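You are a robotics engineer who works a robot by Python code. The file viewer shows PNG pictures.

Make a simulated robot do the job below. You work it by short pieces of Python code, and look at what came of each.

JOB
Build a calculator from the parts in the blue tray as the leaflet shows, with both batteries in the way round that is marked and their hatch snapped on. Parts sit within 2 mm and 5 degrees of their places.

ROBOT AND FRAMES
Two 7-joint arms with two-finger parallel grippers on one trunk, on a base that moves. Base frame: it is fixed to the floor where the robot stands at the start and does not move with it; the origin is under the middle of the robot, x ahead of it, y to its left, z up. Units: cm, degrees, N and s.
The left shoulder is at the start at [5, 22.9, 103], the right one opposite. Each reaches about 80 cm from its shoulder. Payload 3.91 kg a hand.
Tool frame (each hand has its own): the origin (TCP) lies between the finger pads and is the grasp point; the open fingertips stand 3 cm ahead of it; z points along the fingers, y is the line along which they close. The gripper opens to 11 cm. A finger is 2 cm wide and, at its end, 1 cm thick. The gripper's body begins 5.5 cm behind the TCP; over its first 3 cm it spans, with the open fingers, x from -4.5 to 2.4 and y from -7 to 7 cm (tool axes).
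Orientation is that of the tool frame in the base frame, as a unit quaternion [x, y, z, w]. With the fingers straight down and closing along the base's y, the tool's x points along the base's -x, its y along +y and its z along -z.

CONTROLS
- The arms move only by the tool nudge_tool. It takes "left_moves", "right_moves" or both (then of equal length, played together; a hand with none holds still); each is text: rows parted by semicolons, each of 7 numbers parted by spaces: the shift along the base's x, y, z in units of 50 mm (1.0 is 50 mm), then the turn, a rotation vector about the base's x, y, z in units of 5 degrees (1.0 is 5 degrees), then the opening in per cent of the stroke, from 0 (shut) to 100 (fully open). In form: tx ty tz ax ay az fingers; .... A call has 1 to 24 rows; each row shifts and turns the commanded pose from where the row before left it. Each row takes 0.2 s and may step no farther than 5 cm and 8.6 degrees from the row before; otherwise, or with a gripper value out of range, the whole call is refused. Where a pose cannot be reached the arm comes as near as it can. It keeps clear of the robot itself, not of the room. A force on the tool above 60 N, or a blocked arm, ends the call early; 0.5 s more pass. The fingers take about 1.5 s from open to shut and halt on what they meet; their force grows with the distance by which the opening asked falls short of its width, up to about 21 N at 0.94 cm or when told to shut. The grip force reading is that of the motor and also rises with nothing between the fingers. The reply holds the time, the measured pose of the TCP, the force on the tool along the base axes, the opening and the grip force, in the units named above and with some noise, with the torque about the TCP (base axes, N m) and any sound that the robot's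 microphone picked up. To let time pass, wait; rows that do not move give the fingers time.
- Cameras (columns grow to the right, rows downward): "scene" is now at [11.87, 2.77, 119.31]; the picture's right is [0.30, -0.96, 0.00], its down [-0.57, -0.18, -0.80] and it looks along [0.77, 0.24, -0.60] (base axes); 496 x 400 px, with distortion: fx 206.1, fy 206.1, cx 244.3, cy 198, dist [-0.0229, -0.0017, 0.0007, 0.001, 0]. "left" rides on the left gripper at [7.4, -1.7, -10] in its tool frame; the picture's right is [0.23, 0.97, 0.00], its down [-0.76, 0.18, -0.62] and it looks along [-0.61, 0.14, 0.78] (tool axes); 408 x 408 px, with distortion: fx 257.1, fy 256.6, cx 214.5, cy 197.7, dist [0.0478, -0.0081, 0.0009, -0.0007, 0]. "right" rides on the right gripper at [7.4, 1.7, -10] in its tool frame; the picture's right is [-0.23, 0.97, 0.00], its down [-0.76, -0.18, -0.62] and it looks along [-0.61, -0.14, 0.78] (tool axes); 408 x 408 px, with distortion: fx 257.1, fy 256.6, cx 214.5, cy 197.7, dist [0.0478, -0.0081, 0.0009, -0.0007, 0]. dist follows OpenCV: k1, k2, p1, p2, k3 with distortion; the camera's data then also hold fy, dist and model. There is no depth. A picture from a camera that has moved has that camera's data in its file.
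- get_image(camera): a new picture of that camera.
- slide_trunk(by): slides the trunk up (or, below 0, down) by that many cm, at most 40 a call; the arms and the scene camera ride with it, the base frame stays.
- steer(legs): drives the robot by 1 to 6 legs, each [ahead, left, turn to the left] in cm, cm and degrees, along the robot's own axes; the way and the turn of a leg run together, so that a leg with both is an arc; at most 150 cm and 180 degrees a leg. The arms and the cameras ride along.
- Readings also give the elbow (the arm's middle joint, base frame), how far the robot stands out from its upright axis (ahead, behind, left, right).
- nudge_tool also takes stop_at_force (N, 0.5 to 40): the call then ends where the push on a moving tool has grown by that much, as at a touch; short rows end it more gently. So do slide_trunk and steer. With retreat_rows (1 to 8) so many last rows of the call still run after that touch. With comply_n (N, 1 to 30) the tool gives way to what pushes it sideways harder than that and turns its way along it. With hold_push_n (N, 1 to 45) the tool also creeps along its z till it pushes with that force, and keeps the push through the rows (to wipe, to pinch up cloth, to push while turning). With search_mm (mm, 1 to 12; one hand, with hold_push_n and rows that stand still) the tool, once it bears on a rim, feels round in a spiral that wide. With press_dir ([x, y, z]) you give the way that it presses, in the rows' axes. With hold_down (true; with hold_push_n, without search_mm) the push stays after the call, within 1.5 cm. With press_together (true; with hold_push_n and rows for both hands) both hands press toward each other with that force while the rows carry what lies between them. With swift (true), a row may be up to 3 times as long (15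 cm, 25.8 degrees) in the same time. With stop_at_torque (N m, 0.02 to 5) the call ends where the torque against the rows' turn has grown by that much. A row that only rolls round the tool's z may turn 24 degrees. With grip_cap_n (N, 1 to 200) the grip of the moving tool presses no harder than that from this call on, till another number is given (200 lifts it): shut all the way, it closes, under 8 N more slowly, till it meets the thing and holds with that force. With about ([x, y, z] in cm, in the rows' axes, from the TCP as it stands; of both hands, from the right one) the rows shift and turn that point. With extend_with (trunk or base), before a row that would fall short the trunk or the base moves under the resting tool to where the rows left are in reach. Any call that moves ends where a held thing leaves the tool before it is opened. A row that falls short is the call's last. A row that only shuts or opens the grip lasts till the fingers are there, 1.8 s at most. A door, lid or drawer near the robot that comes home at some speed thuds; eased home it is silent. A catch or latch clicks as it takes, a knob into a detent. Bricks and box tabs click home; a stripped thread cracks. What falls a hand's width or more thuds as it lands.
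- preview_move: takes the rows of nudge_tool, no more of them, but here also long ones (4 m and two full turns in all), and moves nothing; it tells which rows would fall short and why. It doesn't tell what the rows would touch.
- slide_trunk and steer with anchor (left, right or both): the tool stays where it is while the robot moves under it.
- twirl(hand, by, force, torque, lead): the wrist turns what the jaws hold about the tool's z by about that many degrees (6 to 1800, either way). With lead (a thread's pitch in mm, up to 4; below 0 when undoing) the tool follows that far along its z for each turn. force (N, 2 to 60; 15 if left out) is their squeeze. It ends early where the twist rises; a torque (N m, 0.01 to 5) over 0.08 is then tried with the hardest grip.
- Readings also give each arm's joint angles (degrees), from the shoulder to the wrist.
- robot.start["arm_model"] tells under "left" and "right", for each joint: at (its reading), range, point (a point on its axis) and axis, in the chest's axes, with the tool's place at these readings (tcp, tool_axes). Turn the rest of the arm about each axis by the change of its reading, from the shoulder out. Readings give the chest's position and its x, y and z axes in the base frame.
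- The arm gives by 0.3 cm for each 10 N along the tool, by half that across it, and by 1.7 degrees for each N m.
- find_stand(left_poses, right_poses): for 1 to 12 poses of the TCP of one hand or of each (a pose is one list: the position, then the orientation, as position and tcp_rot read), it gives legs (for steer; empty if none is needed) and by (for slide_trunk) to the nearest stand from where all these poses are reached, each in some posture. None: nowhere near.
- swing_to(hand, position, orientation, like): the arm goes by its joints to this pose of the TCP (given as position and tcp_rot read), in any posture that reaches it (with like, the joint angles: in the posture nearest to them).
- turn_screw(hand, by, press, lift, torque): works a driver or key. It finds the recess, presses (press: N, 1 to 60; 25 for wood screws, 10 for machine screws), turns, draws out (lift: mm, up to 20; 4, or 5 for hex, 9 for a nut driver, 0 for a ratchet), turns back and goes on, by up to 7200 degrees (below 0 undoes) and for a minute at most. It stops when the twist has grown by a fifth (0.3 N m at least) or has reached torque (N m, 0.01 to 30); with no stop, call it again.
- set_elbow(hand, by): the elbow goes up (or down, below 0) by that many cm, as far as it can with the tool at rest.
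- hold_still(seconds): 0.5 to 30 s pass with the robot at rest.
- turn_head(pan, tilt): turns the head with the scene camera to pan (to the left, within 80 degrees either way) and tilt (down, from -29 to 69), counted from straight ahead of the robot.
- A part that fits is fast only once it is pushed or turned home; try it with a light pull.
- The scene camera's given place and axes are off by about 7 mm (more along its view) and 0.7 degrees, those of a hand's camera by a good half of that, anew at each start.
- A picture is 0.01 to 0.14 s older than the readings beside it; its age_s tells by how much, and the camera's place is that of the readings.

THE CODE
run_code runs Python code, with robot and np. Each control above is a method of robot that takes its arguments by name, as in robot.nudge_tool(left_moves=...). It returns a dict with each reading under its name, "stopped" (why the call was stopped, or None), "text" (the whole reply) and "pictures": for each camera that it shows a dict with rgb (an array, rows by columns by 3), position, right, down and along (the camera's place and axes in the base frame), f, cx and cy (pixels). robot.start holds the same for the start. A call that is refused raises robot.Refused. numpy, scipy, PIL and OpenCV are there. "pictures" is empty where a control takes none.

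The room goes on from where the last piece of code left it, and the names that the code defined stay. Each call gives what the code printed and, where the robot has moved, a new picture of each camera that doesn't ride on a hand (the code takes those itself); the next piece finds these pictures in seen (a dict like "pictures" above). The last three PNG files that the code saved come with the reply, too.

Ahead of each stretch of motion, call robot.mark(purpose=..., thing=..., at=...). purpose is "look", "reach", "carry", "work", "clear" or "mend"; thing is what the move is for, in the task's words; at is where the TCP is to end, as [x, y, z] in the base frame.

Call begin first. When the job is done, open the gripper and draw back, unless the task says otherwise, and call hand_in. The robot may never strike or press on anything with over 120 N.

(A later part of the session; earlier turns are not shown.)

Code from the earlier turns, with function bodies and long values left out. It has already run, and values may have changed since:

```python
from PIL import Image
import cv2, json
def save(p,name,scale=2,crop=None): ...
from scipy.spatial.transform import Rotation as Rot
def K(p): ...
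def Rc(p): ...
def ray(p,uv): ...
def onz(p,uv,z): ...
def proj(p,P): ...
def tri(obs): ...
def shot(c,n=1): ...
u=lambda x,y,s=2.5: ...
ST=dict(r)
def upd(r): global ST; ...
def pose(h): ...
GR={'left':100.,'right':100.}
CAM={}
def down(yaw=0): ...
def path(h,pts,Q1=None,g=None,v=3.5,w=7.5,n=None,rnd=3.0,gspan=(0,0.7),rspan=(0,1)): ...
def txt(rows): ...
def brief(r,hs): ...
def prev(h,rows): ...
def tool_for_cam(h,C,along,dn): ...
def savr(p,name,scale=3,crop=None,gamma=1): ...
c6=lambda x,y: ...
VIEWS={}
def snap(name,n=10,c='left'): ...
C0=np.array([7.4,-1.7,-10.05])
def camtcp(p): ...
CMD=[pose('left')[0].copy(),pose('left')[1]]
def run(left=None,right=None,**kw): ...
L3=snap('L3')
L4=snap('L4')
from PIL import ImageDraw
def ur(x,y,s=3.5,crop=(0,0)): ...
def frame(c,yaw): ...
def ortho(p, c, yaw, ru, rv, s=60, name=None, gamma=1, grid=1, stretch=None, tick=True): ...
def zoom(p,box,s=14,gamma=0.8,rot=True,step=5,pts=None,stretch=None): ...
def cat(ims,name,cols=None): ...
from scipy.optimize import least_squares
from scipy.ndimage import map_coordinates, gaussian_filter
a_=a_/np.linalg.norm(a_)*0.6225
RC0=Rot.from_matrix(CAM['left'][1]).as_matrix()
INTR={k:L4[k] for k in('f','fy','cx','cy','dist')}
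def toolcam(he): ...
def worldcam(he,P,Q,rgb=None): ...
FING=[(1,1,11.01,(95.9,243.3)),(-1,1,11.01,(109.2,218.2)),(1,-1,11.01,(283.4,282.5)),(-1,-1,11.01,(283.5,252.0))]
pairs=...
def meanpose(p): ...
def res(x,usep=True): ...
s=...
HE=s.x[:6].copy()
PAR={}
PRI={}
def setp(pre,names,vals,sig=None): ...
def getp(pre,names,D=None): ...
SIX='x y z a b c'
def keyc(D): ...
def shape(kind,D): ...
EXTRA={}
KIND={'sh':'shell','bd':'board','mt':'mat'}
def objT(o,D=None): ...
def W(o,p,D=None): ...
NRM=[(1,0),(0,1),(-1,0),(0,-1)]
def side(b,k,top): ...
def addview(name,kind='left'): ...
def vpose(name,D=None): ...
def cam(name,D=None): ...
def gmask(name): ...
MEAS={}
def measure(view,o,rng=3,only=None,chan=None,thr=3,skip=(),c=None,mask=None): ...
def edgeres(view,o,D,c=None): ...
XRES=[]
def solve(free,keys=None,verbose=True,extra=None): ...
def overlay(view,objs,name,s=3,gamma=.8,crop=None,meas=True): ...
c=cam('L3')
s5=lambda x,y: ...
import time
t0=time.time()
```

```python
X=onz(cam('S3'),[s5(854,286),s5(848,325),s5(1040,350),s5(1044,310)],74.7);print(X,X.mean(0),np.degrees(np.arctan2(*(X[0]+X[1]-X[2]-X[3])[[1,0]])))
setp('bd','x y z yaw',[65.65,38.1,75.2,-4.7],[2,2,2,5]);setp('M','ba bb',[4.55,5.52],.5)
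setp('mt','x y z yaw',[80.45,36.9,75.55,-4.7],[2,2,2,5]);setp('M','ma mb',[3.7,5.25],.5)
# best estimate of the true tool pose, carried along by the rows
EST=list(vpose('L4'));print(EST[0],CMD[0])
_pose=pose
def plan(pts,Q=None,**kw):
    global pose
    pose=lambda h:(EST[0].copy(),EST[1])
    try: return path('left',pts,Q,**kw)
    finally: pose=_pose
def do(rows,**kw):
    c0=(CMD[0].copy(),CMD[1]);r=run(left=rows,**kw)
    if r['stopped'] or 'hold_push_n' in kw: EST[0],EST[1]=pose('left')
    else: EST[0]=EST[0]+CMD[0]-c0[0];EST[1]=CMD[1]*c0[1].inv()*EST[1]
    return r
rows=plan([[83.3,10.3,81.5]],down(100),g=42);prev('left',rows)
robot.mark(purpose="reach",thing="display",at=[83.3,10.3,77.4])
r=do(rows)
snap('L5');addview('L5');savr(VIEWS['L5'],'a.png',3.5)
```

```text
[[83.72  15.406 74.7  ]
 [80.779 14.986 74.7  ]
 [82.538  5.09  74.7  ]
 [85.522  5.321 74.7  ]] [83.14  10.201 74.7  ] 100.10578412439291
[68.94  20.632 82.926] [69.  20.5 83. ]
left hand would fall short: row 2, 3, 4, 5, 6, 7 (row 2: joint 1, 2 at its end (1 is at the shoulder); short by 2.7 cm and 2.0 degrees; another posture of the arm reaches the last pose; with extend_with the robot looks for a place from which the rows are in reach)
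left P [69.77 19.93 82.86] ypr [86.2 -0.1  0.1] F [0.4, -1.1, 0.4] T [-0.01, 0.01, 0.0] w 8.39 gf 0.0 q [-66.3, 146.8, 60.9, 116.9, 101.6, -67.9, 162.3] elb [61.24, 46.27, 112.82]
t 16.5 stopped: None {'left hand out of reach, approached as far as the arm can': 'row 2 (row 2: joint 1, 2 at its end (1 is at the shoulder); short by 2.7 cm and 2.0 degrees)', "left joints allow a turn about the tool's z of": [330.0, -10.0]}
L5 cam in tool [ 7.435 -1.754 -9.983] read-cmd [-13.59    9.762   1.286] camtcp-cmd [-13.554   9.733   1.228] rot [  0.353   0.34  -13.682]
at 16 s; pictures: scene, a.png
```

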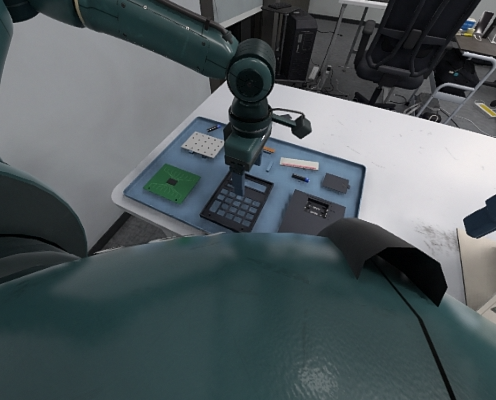

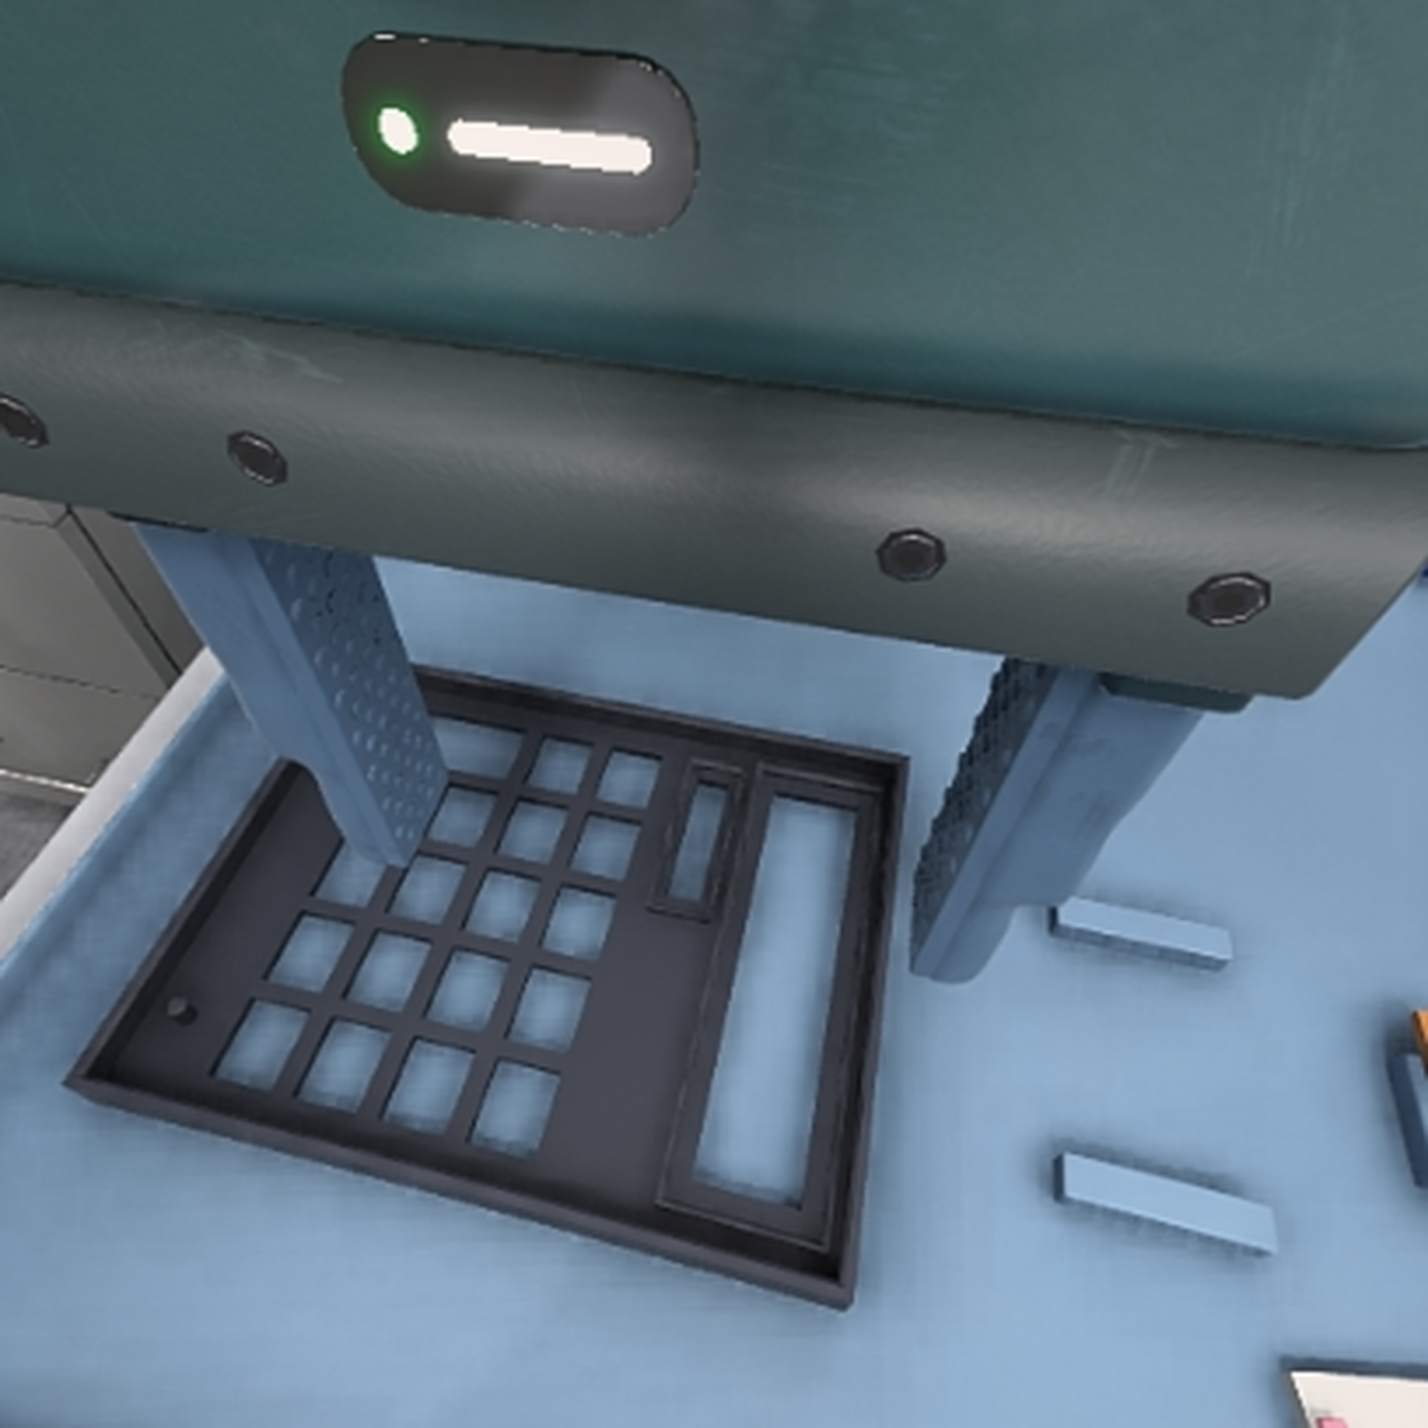

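```python
AM=robot.start['arm_model']
def fk(h,q,full=False):
    m=AM[h];R=np.eye(3);t=np.zeros(3);pts=[]
    for i in range(7):
        a=np.array(m['axis'][i]);p=np.array(m['point'][i]);pts.append(t+R@p)
        Ri=Rot.from_rotvec(a/np.linalg.norm(a)*(q[i]-m['at'][i]),degrees=True).as_matrix();t=t+R@(p-Ri@p);R=R@Ri
    Cx=np.array(ST['chest axes']).T;c0=np.array(ST['chest position'])
    P=c0+Cx@(t+R@np.array(m['tcp']));Q=Rot.from_matrix(Cx@R@np.array(m['tool_axes']).T)
    return (P,Q,c0+np.array(pts)@Cx.T) if full else (P,Q)
print(fk('left',ST['left_joint angles'])[0],ST['left_position'])
def ik(h,P,Q,q0,wm=0.3):
    lo,hi=np.array(AM[h]['range']).T;mid=(lo+hi)/2;hw=(hi-lo)/2
    def f(q):
        p,r=fk(h,q);return np.r_[(p-P)*10,(r*Q.inv()).as_rotvec(degrees=True)*5,wm*((q-mid)/hw)**4]
    s=least_squares(f,np.clip(q0,lo+.1,hi-.1),bounds=(lo,hi),max_nfev=150);return s.x,np.linalg.norm(s.fun[:6])/10,fk(h,s.x,True)[2][3]
print(onz(cam('S3'),[s5(789,246),s5(954,390),s5(520,142),s5(1128,418),s5(1035,540)],75.2))
T={'disp':([83.1,10.2,77.4],100),'dispP':([72.3,20.8,78.7],85),'solar':([85.5,20,78],85),'solP':([70,23.9,77.7],85),'mat':([80.5,36.9,78.3],85),'matP':([64.8,21.5,77.7],85),'board':([65.6,38,78],85),'back':([73,3.5,78],85),'bat1':([77.5,9,77.6],85),'bat2':([88,38,77.4],-20),'hatch':([79,0.7,78],85),'hov':([64.8,21.5,85],85)}
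for name,h,q0,dy in [('left now','left',[-40,135,45,100,110,-70,100],0),('left now -95','left',[-40,135,45,100,110,-70,-50],-180),('left shoulder flip','left',[110,33,-119,100,101,-68,100],0),('left natural','left',[100,40,-100,100,-80,70,0],0),('right','right',[100,30,-80,80,-70,90,0],-180)]:
    print(name)
    for k,(P_,y) in T.items():
        q,e,el=ik(h,np.array(P_),down(y+(dy if k!='bat2' else 0)),q0);print('  ',k,q.round(0),round(e,2),el.round(0))
```

```text
[69.881 19.792 82.963] [69.77, 19.93, 82.86]
[[84.992 19.532 75.2  ]
 [77.827  8.826 75.2  ]
 [88.184 37.49  75.2  ]
 [79.034  0.383 75.2  ]
 [70.349  3.627 75.2  ]]
left now
   disp [-66. 147.  55. 106. 104. -53. 164.] 13.23 [ 61.  46. 113.]
   dispP [-66. 147.  52. 114. 100. -59. 156.] 1.44 [ 61.  46. 113.]
   solar [-66. 147.  50.  97. 108. -56. 137.] 7.86 [ 61.  47. 113.]
   solP [-64. 146.  47. 118.  98. -56. 158.] 0.0 [ 61.  47. 113.]
   mat [-62. 139.  37.  93. 113. -57. 120.] 0.0 [ 59.  50. 113.]
   matP [-65. 147.  49. 127.  92. -57. 171.] 0.0 [ 61.  47. 113.]
   board [-43. 124.  19. 127.  94. -53. 139.] 0.0 [ 50.  56. 115.]
   back [-66. 147.  60. 119.  99. -53. 164.] 14.82 [ 61.  46. 113.]
   bat1 [-66. 147.  57. 113. 101. -54. 156.] 11.96 [ 61.  46. 113.]
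   bat2 [-66. 147.  34.  76. 125. -56.   2.] 1.97 [ 61.  47. 112.]
   hatch [-66. 147.  60. 114. 101. -51. 159.] 18.55 [ 61.  46. 113.]
   hov [-55. 144.  54. 129. 105. -63. 165.] 0.0 [ 58.  48. 117.]
left now -95
   disp [-66. 147.  55. 106. 104. -53. -16.] 13.24 [ 61.  46. 113.]
   dispP [-66. 147.  52. 114. 100. -59. -24.] 1.45 [ 61.  46. 113.]
   solar [-66. 147.  50.  97. 108. -56. -43.] 7.86 [ 61.  47. 113.]
   solP [-65. 145.  47. 118.  97. -57. -22.] 0.0 [ 61.  47. 113.]
   mat [-62. 139.  37.  93. 113. -57. -60.] 0.0 [ 59.  50. 113.]
   matP [-66. 147.  50. 127.  91. -57.  -9.] 0.0 [ 61.  47. 113.]
   board [-43. 123.  20. 127.  94. -54. -41.] 0.0 [ 50.  56. 115.]
   back [-66. 147.  60. 119.  99. -53. -16.] 14.82 [ 61.  46. 113.]
   bat1 [-66. 147.  57. 113. 101. -54. -24.] 11.96 [ 61.  46. 113.]
   bat2 [-66. 147.  34.  76. 125. -56.   2.] 1.97 [ 61.  47. 112.]
   hatch [-66. 147.  60. 114. 101. -51. -21.] 18.55 [ 61.  46. 113.]
   hov [-56. 143.  56. 129. 104. -65. -14.] 0.0 [ 58.  48. 116.]
left shoulder flip
   disp [  95.   10. -110.   73.  101.  -73.  160.] 0.0 [ 67.  34. 105.]
   dispP [  99.   36. -111.  111.   92.  -73.  158.] 0.0 [ 62.  48. 107.]
   solar [ 88.  24. -99.  76.  91. -81. 136.] 0.0 [ 65.  42. 102.]
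   solP [  90.   45. -103.  118.   84.  -79.  158.] 0.0 [ 60.  51. 103.]
   mat [ 86.  53. -95.  93.  87. -82. 125.] 0.0 [ 56.  54. 102.]
   matP [  99.   41. -113.  127.   85.  -72.  171.] 0.0 [ 61.  50. 106.]
   board [ 75.  75. -87. 127.  80. -84. 137.] 0.0 [ 46.  60. 101.]
   back [ 103.    2. -116.   90.  104.  -65.  166.] 0.0 [ 67.  30. 109.]
   bat1 [  98.   12. -112.   87.   99.  -70.  157.] 0.0 [ 67.  35. 106.]
   bat2 [ 85.  41. -94.  69.  89. -82.   8.] 0.0 [ 61.  50. 101.]
   hatch [ 88.  -2. -99.  69.  91. -81. 156.] 0.0 [ 67.  28. 102.]
   hov [ 114.   41. -114.  129.  100.  -73.  168.] 0.0 [ 59.  50. 112.]
left natural
   disp [  88.   11. -100.   73.  -88.   80.  -19.] 0.0 [ 67.  35. 102.]
   dispP [  91.   38. -102.  111.  -93.   80.  -22.] 0.0 [ 62.  48. 103.]
   solar [  89.   24. -100.   75.  -88.   80.  -44.] 0.0 [ 65.  42. 102.]
   solP [  89.   45. -101.  118.  -96.   80.  -22.] 0.0 [ 59.  52. 102.]
   mat [ 88.  53. -97.  93. -92.  81. -55.] 0.0 [ 57.  54. 102.]
   matP [  89.   43. -102.  127.  -99.   80.  -10.] 0.0 [ 60.  51. 102.]
   board [ 79.  75. -90. 127. -99.  83. -43.] 0.0 [ 46.  60. 101.]
   back [  91.    6. -102.   90.  -89.   79.  -12.] 0.0 [ 67.  32. 103.]
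   bat1 [  90.   14. -101.   87.  -90.   79.  -22.] 0.0 [ 67.  36. 103.]
   bat2 [  86.   41.  -96.   69.  -90.   81. -172.] 0.14 [ 61.  50. 101.]
   hatch [ 88.  -2. -99.  69. -88.  81. -24.] 0.0 [ 67.  28. 102.]
   hov [ 104.   43. -103.  129.  -84.   81.  -11.] 0.0 [ 60.  51. 108.]
right
   disp [ 88.   4. -99.  66. -88.  80. -38.] 0.0 [ 68. -15. 101.]
   dispP [ 89.  -8. -98.  75. -89.  82.  -2.] 0.0 [ 67.  -8. 102.]
   solar [ 83. -23. -90.  25. -95.  85. -37.] 0.04 [ 64.  -1. 100.]
   solP [ 86. -14. -97.  72. -92.  83.   1.] 0.0 [ 66.  -6. 100.]
   mat [ 82. -23. -90.  47. -98.  77. -15.] 9.42 [64. -1. 99.]
   matP [ 87.  -9. -99.  88. -92.  81.  13.] 0.0 [ 67.  -8. 101.]
   board [  78.  -23.  -90.   68. -103.   82.    6.] 7.43 [64. -1. 97.]
   back [  91.   23. -102.  102.  -92.   78.   -5.] 0.0 [ 66. -25. 103.]
   bat1 [  90.   11. -101.   84.  -89.   79.  -11.] 0.0 [ 67. -19. 102.]
   bat2 [ 82. -23. -90.  39. -98.  72. -98.] 13.24 [64. -1. 99.]
   hatch [  90.   24. -101.   91.  -90.   79.  -18.] 0.0 [ 66. -26. 103.]
   hov [101.  -9. -98.  89. -79.  81.  12.] 0.0 [ 66.  -8. 108.]
at 16 s; pictures: none, as the robot has not moved
```

```python
print(onz(cam('L3'),[ur(732,748),ur(797,707)],74.9))
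q0=np.array(ST['left_joint angles'])
for nm,qq in (('natural',[88,11,-100,73,-88,80,-19]),('shflip',[95,10,-110,73,101,-73,160])):
    q1,e,el=ik('left',np.array([83.3,10.3,83]),down(100),qq);print(nm,q1.round(0),e)
    for t in np.linspace(0,1,11):
        P_,Q_,J=fk('left',q0+(q1-q0)*t,True);print('  ',P_.round(1),Q_.apply([0,0,1]).round(2),J[3].round(0))
```

```text
[[86.99  39.045 74.9  ]
 [90.309 36.319 74.9  ]]
natural [  96.   12. -102.   74.  -81.   82.  -19.] 8.077740254797428e-06
   [69.9 19.8 83. ] [-0.  0. -1.] [ 61.  46. 113.]
   [82.4 31.7 89. ] [ 0.47 -0.   -0.88] [ 54.  52. 116.]
   [87.5 45.  96.3] [ 0.78  0.05 -0.62] [ 47.  57. 116.]
   [87.5 54.9 99.8] [ 0.93  0.06 -0.36] [ 41.  60. 111.]
   [86.8 58.3 98.2] [ 0.99 -0.03 -0.16] [ 38.  62. 104.]
   [87.9 53.6 94.2] [ 0.96 -0.26 -0.03] [40. 61. 97.]
   [89.5 41.5 90.8] [ 0.81 -0.59  0.04] [45. 59. 92.]
   [88.5 25.9 88.8] [ 0.46 -0.89 -0.02] [52. 54. 90.]
   [84.1 13.1 86.2] [ 0.02 -0.95 -0.31] [59. 49. 92.]
   [80.9  7.8 82.7] [-0.2  -0.63 -0.75] [65. 42. 98.]
   [83.3 10.3 83. ] [ 0. -0. -1.] [ 67.  35. 106.]
shflip [  99.   11. -105.   74.  102.  -79.  160.] 3.996629241540056e-05
   [69.9 19.8 83. ] [-0.  0. -1.] [ 61.  46. 113.]
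   [75.4 33.8 87. ] [ 0.1   0.1  -0.99] [ 54.  53. 116.]
   [75.3 46.  89.3] [ 0.14  0.09 -0.99] [ 47.  57. 116.]
   [72.7 53.7 87.6] [ 0.16 -0.02 -0.99] [ 41.  61. 111.]
   [71.2 55.2 82.6] [ 0.17 -0.2  -0.97] [ 38.  62. 104.]
   [72.5 50.6 77.1] [ 0.15 -0.4  -0.9 ] [40. 61. 97.]
   [75.7 41.5 74. ] [ 0.07 -0.56 -0.83] [45. 59. 92.]
   [78.9 30.5 74.1] [-0.06 -0.61 -0.79] [53. 54. 90.]
   [80.6 20.4 76.3] [-0.17 -0.52 -0.84] [60. 49. 93.]
   [81.5 13.4 79.2] [-0.16 -0.31 -0.94] [65. 42. 99.]
   [83.3 10.3 83. ] [-0. -0. -1.] [ 67.  35. 107.]
at 16 s; pictures: none, as the robot has not moved
```

```python
def short(r): return any('out of reach' in k for k in r)
def do(rows,check=True,**kw):
    if check:
        a=np.array(rows);k=int(np.ceil(len(a)/24)); rr=[list(a[i:i+k,:6].sum(0))+[a[i:i+k,6][-1]] for i in range(0,len(a),k)]
        t=robot.preview_move(left_moves=txt(rr))['text']
        if 'every row is in reach' not in t: raise Exception(t)
    c0=(CMD[0].copy(),CMD[1]);r=run(left=rows,**kw)
    if r['stopped'] or 'hold_push_n' in kw or short(r): resync()
    else: EST[0]=EST[0]+CMD[0]-c0[0];EST[1]=CMD[1]*c0[1].inv()*EST[1]
    return r
def resync():
    CMD[0],CMD[1]=pose('left');EST[0],EST[1]=pose('left')
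resync();GR['left']=76.
robot.mark(purpose="reach",thing="display",at=[83.3,10.3,87])
r=do(plan([[69,22,88.5]],g=42))
q1,e,el=ik('left',np.array([83.3,10.3,87]),down(100),[88,11,-100,73,-88,80,-19])
try:
    r=upd(robot.swing_to(hand='left',position=[83.3,10.3,87],orientation=[float(x) for x in down(100).as_quat()],like=[float(x) for x in q1]));brief(r,['left']);resync()
except robot.Refused as e: print('refused',e)
```

```text
left P [69.21 21.64 88.5 ] ypr [86.2  0.   0. ] F [0.9, 0.9, 0.0] T [-0.01, 0.02, 0.04] w 4.58 gf 0.0 q [-56.7, 142.9, 60.8, 118.9, 110.2, -71.6, 157.7] elb [58.23, 48.33, 116.51]
t 17.3 stopped: None {"left joints allow a turn about the tool's z of": [330.0, -10.0]}
left P [83.28 10.38 86.86] ypr [100.   -0.2  -0.3] F [-0.5, -0.4, -1.5] T [-0.03, -0.02, -0.02] w 4.58 gf 0.0 q [101.3, 11.4, -101.5, 73.2, -76.9, 84.6, -20.2] elb [66.52, 35.31, 108.53]
t 23.3 stopped: None {}
at 23 s; pictures: scene
```

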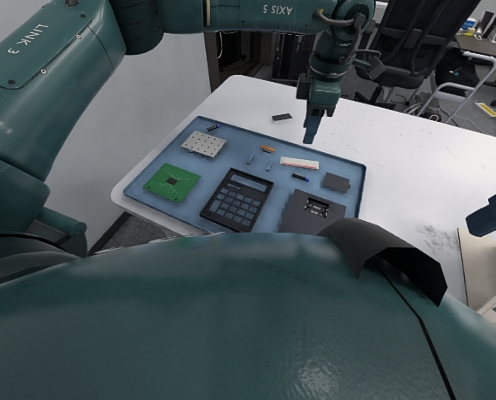

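```python
CMD[0],CMD[1]=np.array([83.3,10.3,87.]),down(100);EST[0],EST[1]=CMD[0].copy(),CMD[1]
snap('L6');addview('L6');savr(VIEWS['L6'],'a.png',3.5);print(ST['chest position'])
savr(VIEWS['L6'],'b.png',8,(100,250,250,408),.8)
```

```text
L6 cam in tool [  7.285  -1.743 -10.24 ] read-cmd [-0.02  0.08 -0.14] camtcp-cmd [-0.008  0.202  0.055] rot [ 0.318 -0.267  0.124]
[31.33, 7.97, 102.65]
at 23 s; pictures: a.png, b.png
```

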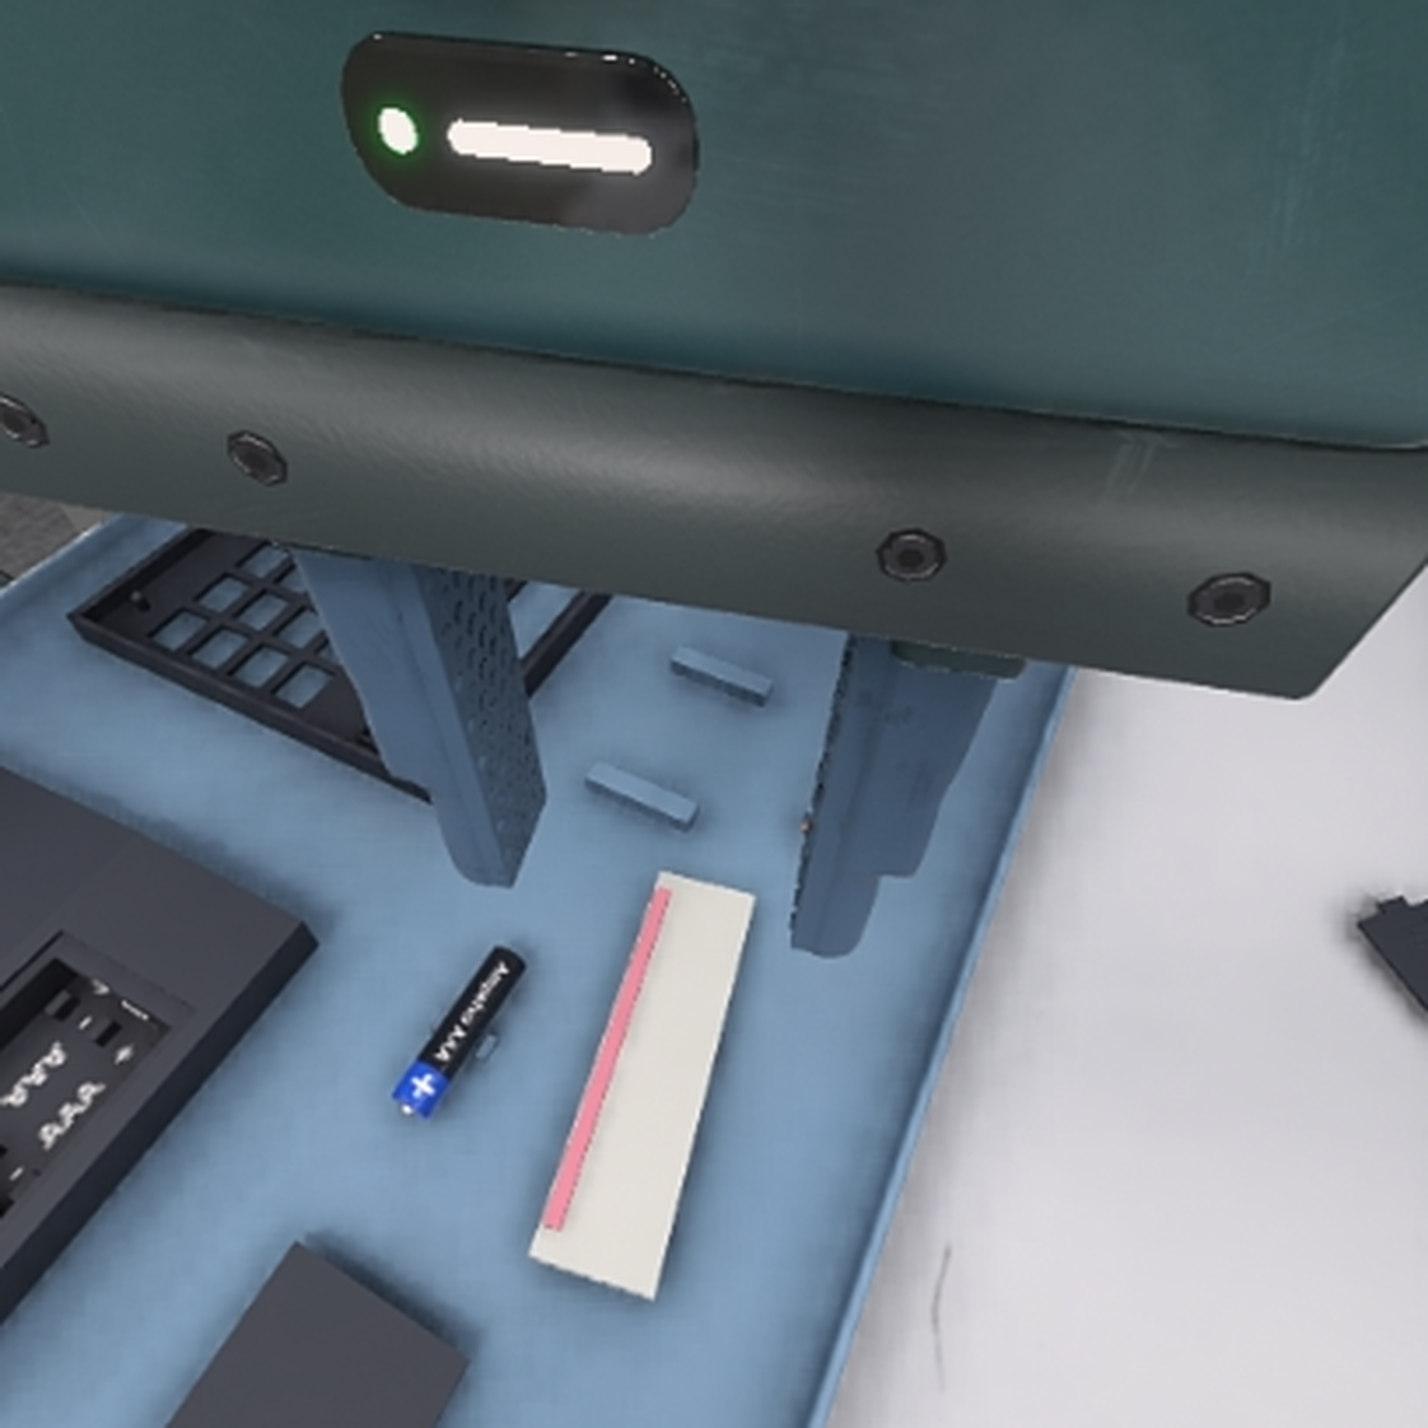

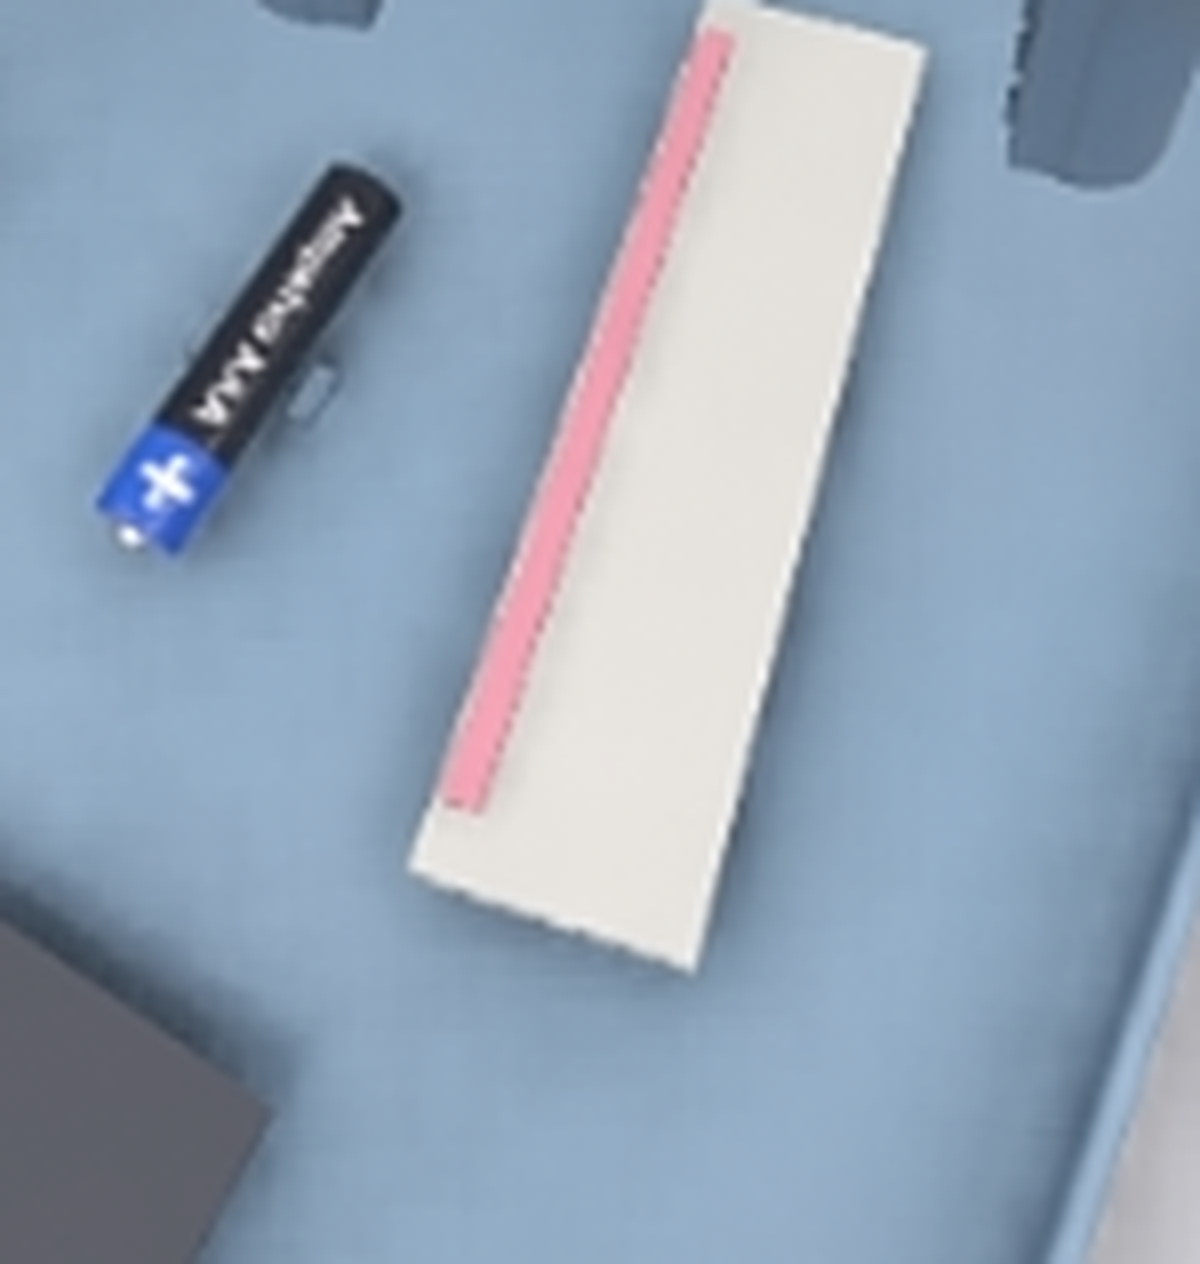

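```python
c=cam('L6');X=onz(c,[ur(659,872),ur(755,896),ur(654,1300),ur(528,1254)],74.65);print(X,X.mean(0))
print('strip',onz(c,[ur(656,887),ur(671,891),ur(562,1231),ur(544,1226)],74.95))
print('rib',onz(c,[ur(597,764),ur(698,805),ur(686,826),ur(584,783)],74.95),onz(c,[ur(680,647),ur(771,682),ur(762,696),ur(670,661)],74.95))
setp('dp','x y z yaw',[X[:,0].mean(),X[:,1].mean(),74.65,10],[2,2,2,5]);KIND['dp']='disp'
setp('M','da db dt zu za zb zh',[1.45,5.0,.28,-1.1,.18,4.4,.3],[.3,.3,.05,.3,.1,.3,.3])
EXTRA['disp']=lambda g:{'o':(0,0,g('da'),g('db'),-g('dt'),0,'top',1),'z':(g('zu'),0,g('za'),g('zb'),0,g('zh'),'solid',1)}
setp('rb','x y z yaw',[79.5,20.2,74.95,-5],[2,2,2,5]);KIND['rb']='ribs';setp('M','ra rb rv',[1.8,.38,2.7],.3)
EXTRA['ribs']=lambda g:{'a':(0,g('rv'),g('ra'),g('rb'),-.6,0,'top',1),'b':(0,-g('rv'),g('ra'),g('rb'),-.6,0,'top',1)}
print(onz(cam('L4'),[ur(1121,1196),ur(1333,1252),ur(1343,1299),ur(1118,1243),ur(1275,960),ur(1278,990)],74.95))
cat([overlay('L6',['sh','dp','rb'],None,3,crop=(0,140,408,408)),overlay('L5',['sh','dp','rb'],None,3,crop=(0,140,408,408))],'a.png',1)
tc=toolcam(getp('he',SIX))
cat([zoom(VIEWS[v],b,10,pts=proj(tc,[[sx*.954,sy*VIEWS[v]['w']/2,3] for sx in(1,-1) for sy in(1,-1)])) for v,b in(('L5',(90,210,140,260)),('L5',(245,235,295,285)),('L6',(120,215,170,265)),('L6',(210,230,260,280)))],'b.png',2)
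```

```text
[[81.126 15.115 74.65 ]
 [83.924 15.472 74.65 ]
 [85.155  5.601 74.65 ]
 [82.269  5.302 74.65 ]] [83.119 10.373 74.65 ]
strip [[81.31  14.492 74.95 ]
 [81.746 14.541 74.95 ]
 [82.801  5.946 74.95 ]
 [82.391  5.878 74.95 ]]
rib [[77.912 17.693 74.95 ]
 [81.362 17.507 74.95 ]
 [81.314 16.681 74.95 ]
 [77.863 16.892 74.95 ]] [[78.35  23.306 74.95 ]
 [81.757 23.013 74.95 ]
 [81.687 22.316 74.95 ]
 [78.29  22.57  74.95 ]]
[[77.77  17.844 74.95 ]
 [81.216 17.504 74.95 ]
 [81.156 16.797 74.95 ]
 [77.584 17.063 74.95 ]
 [81.744 23.043 74.95 ]
 [81.623 22.354 74.95 ]]
at 23 s; pictures: a.png, b.png
```

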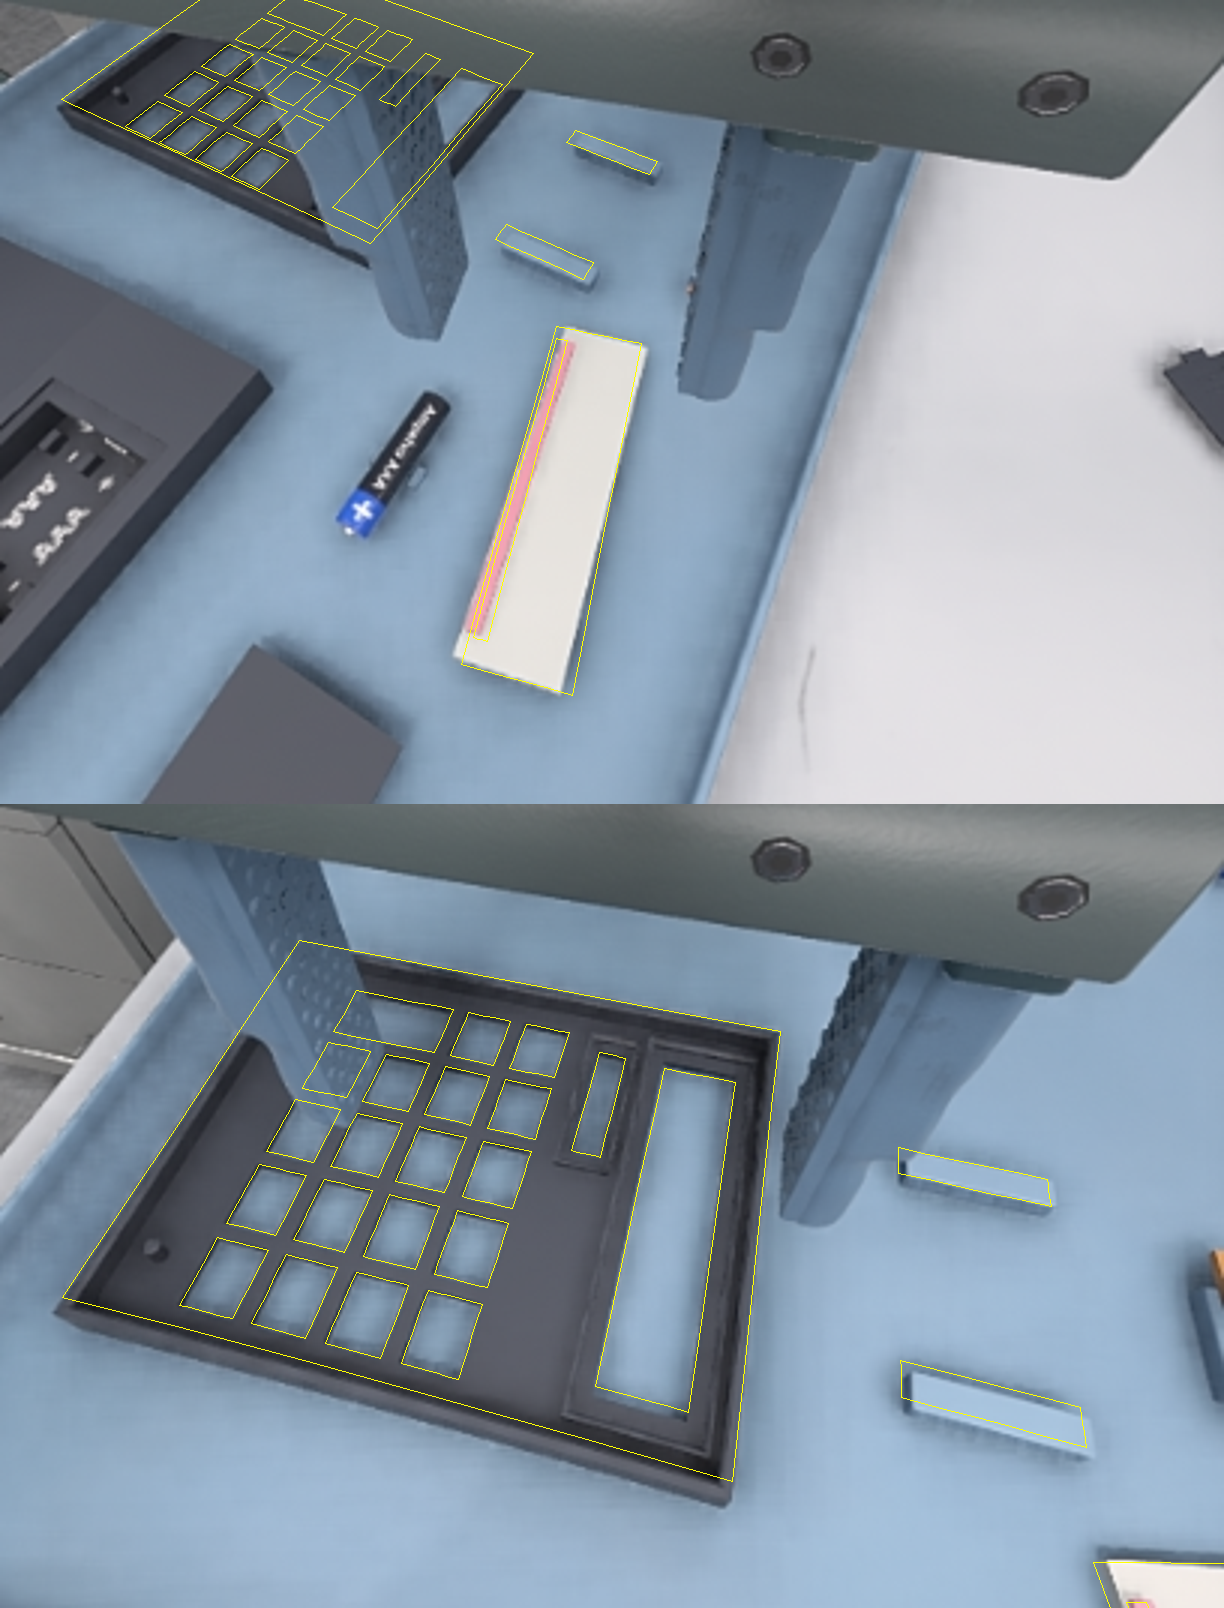

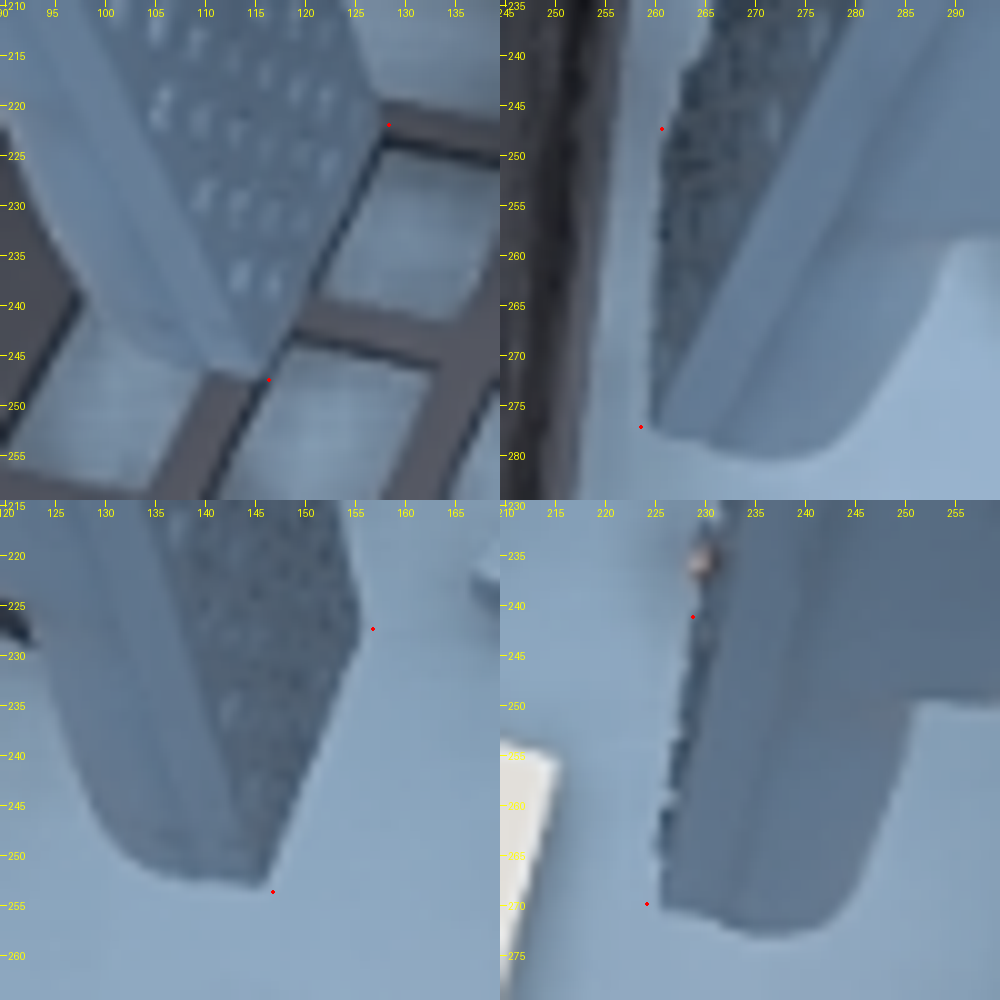

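```python
_shape=shape
setp('M','oz',[-.5],.5)
def shape(kind,D):
    B=_shape(kind,D)
    if kind=='shell': b=list(B['out']);b[4]=D['M.oz'];B['out']=tuple(b)
    return B
FING.clear()
FO={'w0':(11.01,[(1,1,95.9,243.3),(-1,1,109.2,218.2),(1,-1,283.4,282.5),(-1,-1,283.5,252.0)]),'w1':(8.39,[(1,1,115.2,247.5),(-1,1,127.3,222),(1,-1,259.6,277.4),(-1,-1,261.3,247.5)]),'w2':(4.58,[(1,1,145.8,253.3),(-1,1,155.6,227.3),(1,-1,225.5,270.3)])}
setp('fing','w0 w1 w2 d z',[0,0,0,0,3.0],[.04,.06,.04,.1,.04])
def fres(D):
    c=toolcam(getp('he',SIX,D));r=[]
    for k,(w,L) in FO.items():
        L=np.array(L);w=w+D['fing.'+k]+D['fing.d'];r.append(((407-proj(c,np.c_[L[:,0]*D['fing.a'],L[:,1]*w/2,np.full(len(L),D['fing.z'])]))-L[:,2:]).ravel()/.3)
    return np.concatenate(r)
XRES[:]=[fres]
PAR['dp.yaw']=6.9;PAR['M.ob']=5.84;PAR['M.oh']=.88;PAR['M.oa']=7.6;PAR['M.ou']=1.98;PAR['rb.x']=79.75;PAR['rb.y']=20.05;PAR['M.ra']=1.73;PAR['M.rv']=2.78
SHP=['M.'+n for n in 'pu pv ka kb t wu wa wb su sv sa sb ou oa ob oh oz'.split()]
for it in range(3):
    g=[4,2.5,1.5][it]
    for v in('L3','L4','L5','S3'): measure(v,'sh',min(g,2.5),only=None if v!='S3' else ['win','out','k'])
    measure('L6','sh',g,only=['out','k'],skip=[('k%d0'%i,3) for i in range(4)])
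    for v in('L3','L5','L6','S3'): measure(v,'dp',g,only=['o'],chan=[1,0,0],thr=10)
    for v in('L3','S3'): measure(v,'bd',g,chan=[0,-1,1]);measure(v,'mt',g,chan=[1,0,0])
    for v in('L4','L5'): measure(v,'rb',g,thr=8)
    solve(['he','fing','sh','dp','bd','mt','rb','L3','L4','L5','L6','S3']+SHP+['M.'+n for n in 'da db ba bb ma mb ra rb rv'.split()],verbose=it==2)
cat([overlay('L6',['sh','dp','rb'],None,3,crop=(0,140,408,408)),overlay('L5',['sh','dp','rb'],None,3,crop=(0,140,408,408))],'a.png',1)
for v in('L3','L4','L6'): print(v,vpose(v)[0]-VIEWS[v]['cmd'][0],(vpose(v)[1]*VIEWS[v]['cmd'][1].inv()).as_rotvec(degrees=True))
```

```text
he x=0.136(0.056) y=-0.282(0.033) z=-0.687(0.093) a=0.038(0.092) b=0.496(0.102) c=0.203(0.079)
fing a=0.968(0.009) w0=-0.013(0.034) w1=0.046(0.031) w2=0.022(0.031) d=0.186(0.055) z=2.999(0.040)
sh x=64.804(0.043) y=21.421(0.054) z=74.613(0.097) yaw=-4.927(0.096)
dp x=83.142(0.051) y=10.249(0.062) z=74.864(0.106) yaw=7.026(0.232)
bd x=65.573(0.054) y=38.160(0.068) z=75.582(0.127) yaw=-4.787(0.227)
mt x=80.505(0.087) y=36.927(0.066) z=75.777(0.147) yaw=-4.743(0.323)
rb x=79.852(0.120) y=20.096(0.107) z=74.903(0.248) yaw=-5.057(0.180)
L3 x=-0.078(0.058) y=-0.031(0.061) z=0.076(0.059) a=0.055(0.098) b=0.159(0.104) c=0.148(0.074)
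L4 x=0.089(0.040) y=0.047(0.041) z=0.009(0.042) a=0.057(0.090) b=-0.047(0.084) c=-0.017(0.069)
L5 x=0.018(0.040) y=-0.004(0.041) z=0.014(0.042) a=0.058(0.090) b=-0.016(0.085) c=-0.092(0.068)
L6 x=-0.034(0.054) y=-0.015(0.054) z=-0.074(0.055) a=-0.029(0.111) b=-0.016(0.098) c=-0.058(0.077)
S3 x=0.297(0.149) y=0.166(0.182) z=-1.271(0.209) a=-0.056(0.193) b=-0.243(0.203) c=-0.335(0.140)
M.pu pu=1.870(0.006)
M.pv pv=2.093(0.006)
M.ka ka=0.693(0.004)
M.kb kb=0.849(0.004)
M.t t=0.218(0.016)
M.wu wu=7.595(0.022)
M.wa wa=1.057(0.007)
M.wb wb=4.425(0.016)
M.su su=4.972(0.015)
M.sv sv=2.839(0.015)
M.sa sa=0.400(0.007)
M.sb sb=1.701(0.014)
M.ou ou=1.992(0.010)
M.oa oa=7.678(0.026)
M.ob ob=5.983(0.020)
M.oh oh=0.765(0.023)
M.oz oz=-0.252(0.053)
M.da da=1.423(0.010)
M.db db=4.973(0.020)
M.ba ba=4.516(0.020)
M.bb bb=5.511(0.023)
M.ma ma=3.733(0.024)
M.mb mb=5.290(0.026)
M.ra ra=1.795(0.023)
M.rb rb=0.384(0.006)
M.rv rv=2.823(0.036)
{('L3', 'sh'): 0.2, ('L4', 'sh'): 0.1, ('S3', 'sh'): 0.19, ('L5', 'sh'): 0.09, ('L6', 'sh'): 0.09, ('L3', 'dp'): 0.21, ('L5', 'dp'): 0.06, ('L6', 'dp'): 0.14, ('S3', 'dp'): 0.21, ('L3', 'bd'): 0.09, ('L3', 'mt'): 0.1, ('S3', 'bd'): 0.2, ('S3', 'mt'): 0.1, ('L4', 'rb'): 0.1, ('L5', 'rb'): 0.09}
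L3 [-0.072  0.008  0.103] [0.103 0.058 0.175]
L4 [-0.074  0.148 -0.056] [0.213 0.098 0.137]
L6 [-0.048  0.126 -0.117] [ 0.262 -0.26  -0.007]
at 23 s; pictures: a.png
```

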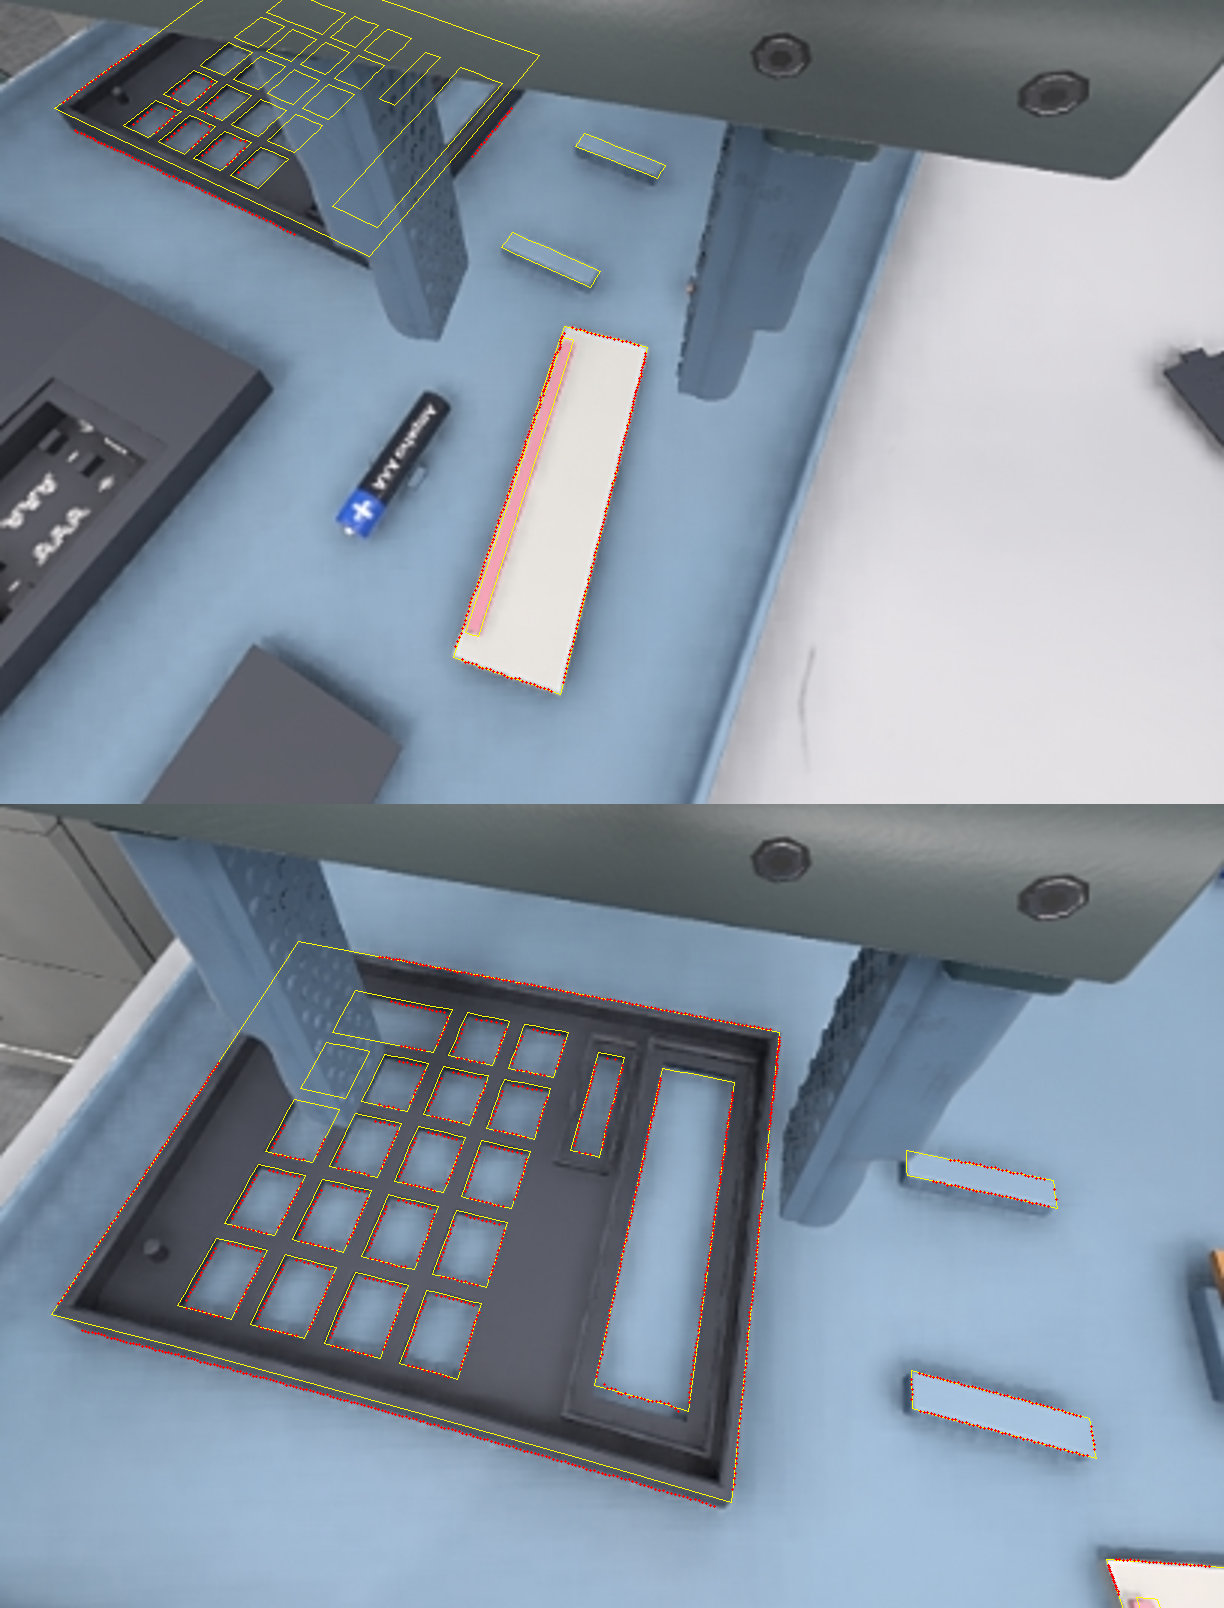

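```python
def boxpts(o,bn):
    b=shape(KIND[o],PAR)[bn];return W(o,[[b[0]+i*b[2],b[1]+j*b[3],z] for i in(-1,1) for j in(-1,1) for z in b[4:6]])
cat([zoom(VIEWS['L5'],(358,378,408,408),14,1,pts=proj(cam('L5'),np.r_[boxpts('dp','o'),boxpts('dp','z')])),zoom(VIEWS['L3'],(358,255,408,285),14,1,pts=proj(cam('L3'),np.r_[boxpts('dp','o'),boxpts('dp','z')])),zoom(VIEWS['L6'],(160,212,210,242),14,1,pts=proj(cam('L6'),boxpts('rb','b'))),zoom(VIEWS['S3'],(275,150,325,180),14,1,rot=False,pts=proj(cam('S3'),np.r_[boxpts('dp','o'),boxpts('dp','z')]))],'a.png',2)
def orth(view,o,z,ru,rv,s,name,**kw): return ortho(cam(view),W(o,[0,0,z]),PAR[o+'.yaw'],ru,rv,s,name,**kw)
A=orth('L4','sh',0.2,(3.5,10.5),(-6.5,6.5),100,'b.png',stretch=(20,140),grid=.5)
import matplotlib;matplotlib.use('Agg')
```

```text
Traceback (most recent call last):
  File "code24", line 7, in <module>
    import matplotlib;matplotlib.use('Agg')
    ^^^^^^^^^^^^^^^^^
ModuleNotFoundError: No module named 'matplotlib'
at 23 s; pictures: a.png, b.png
```

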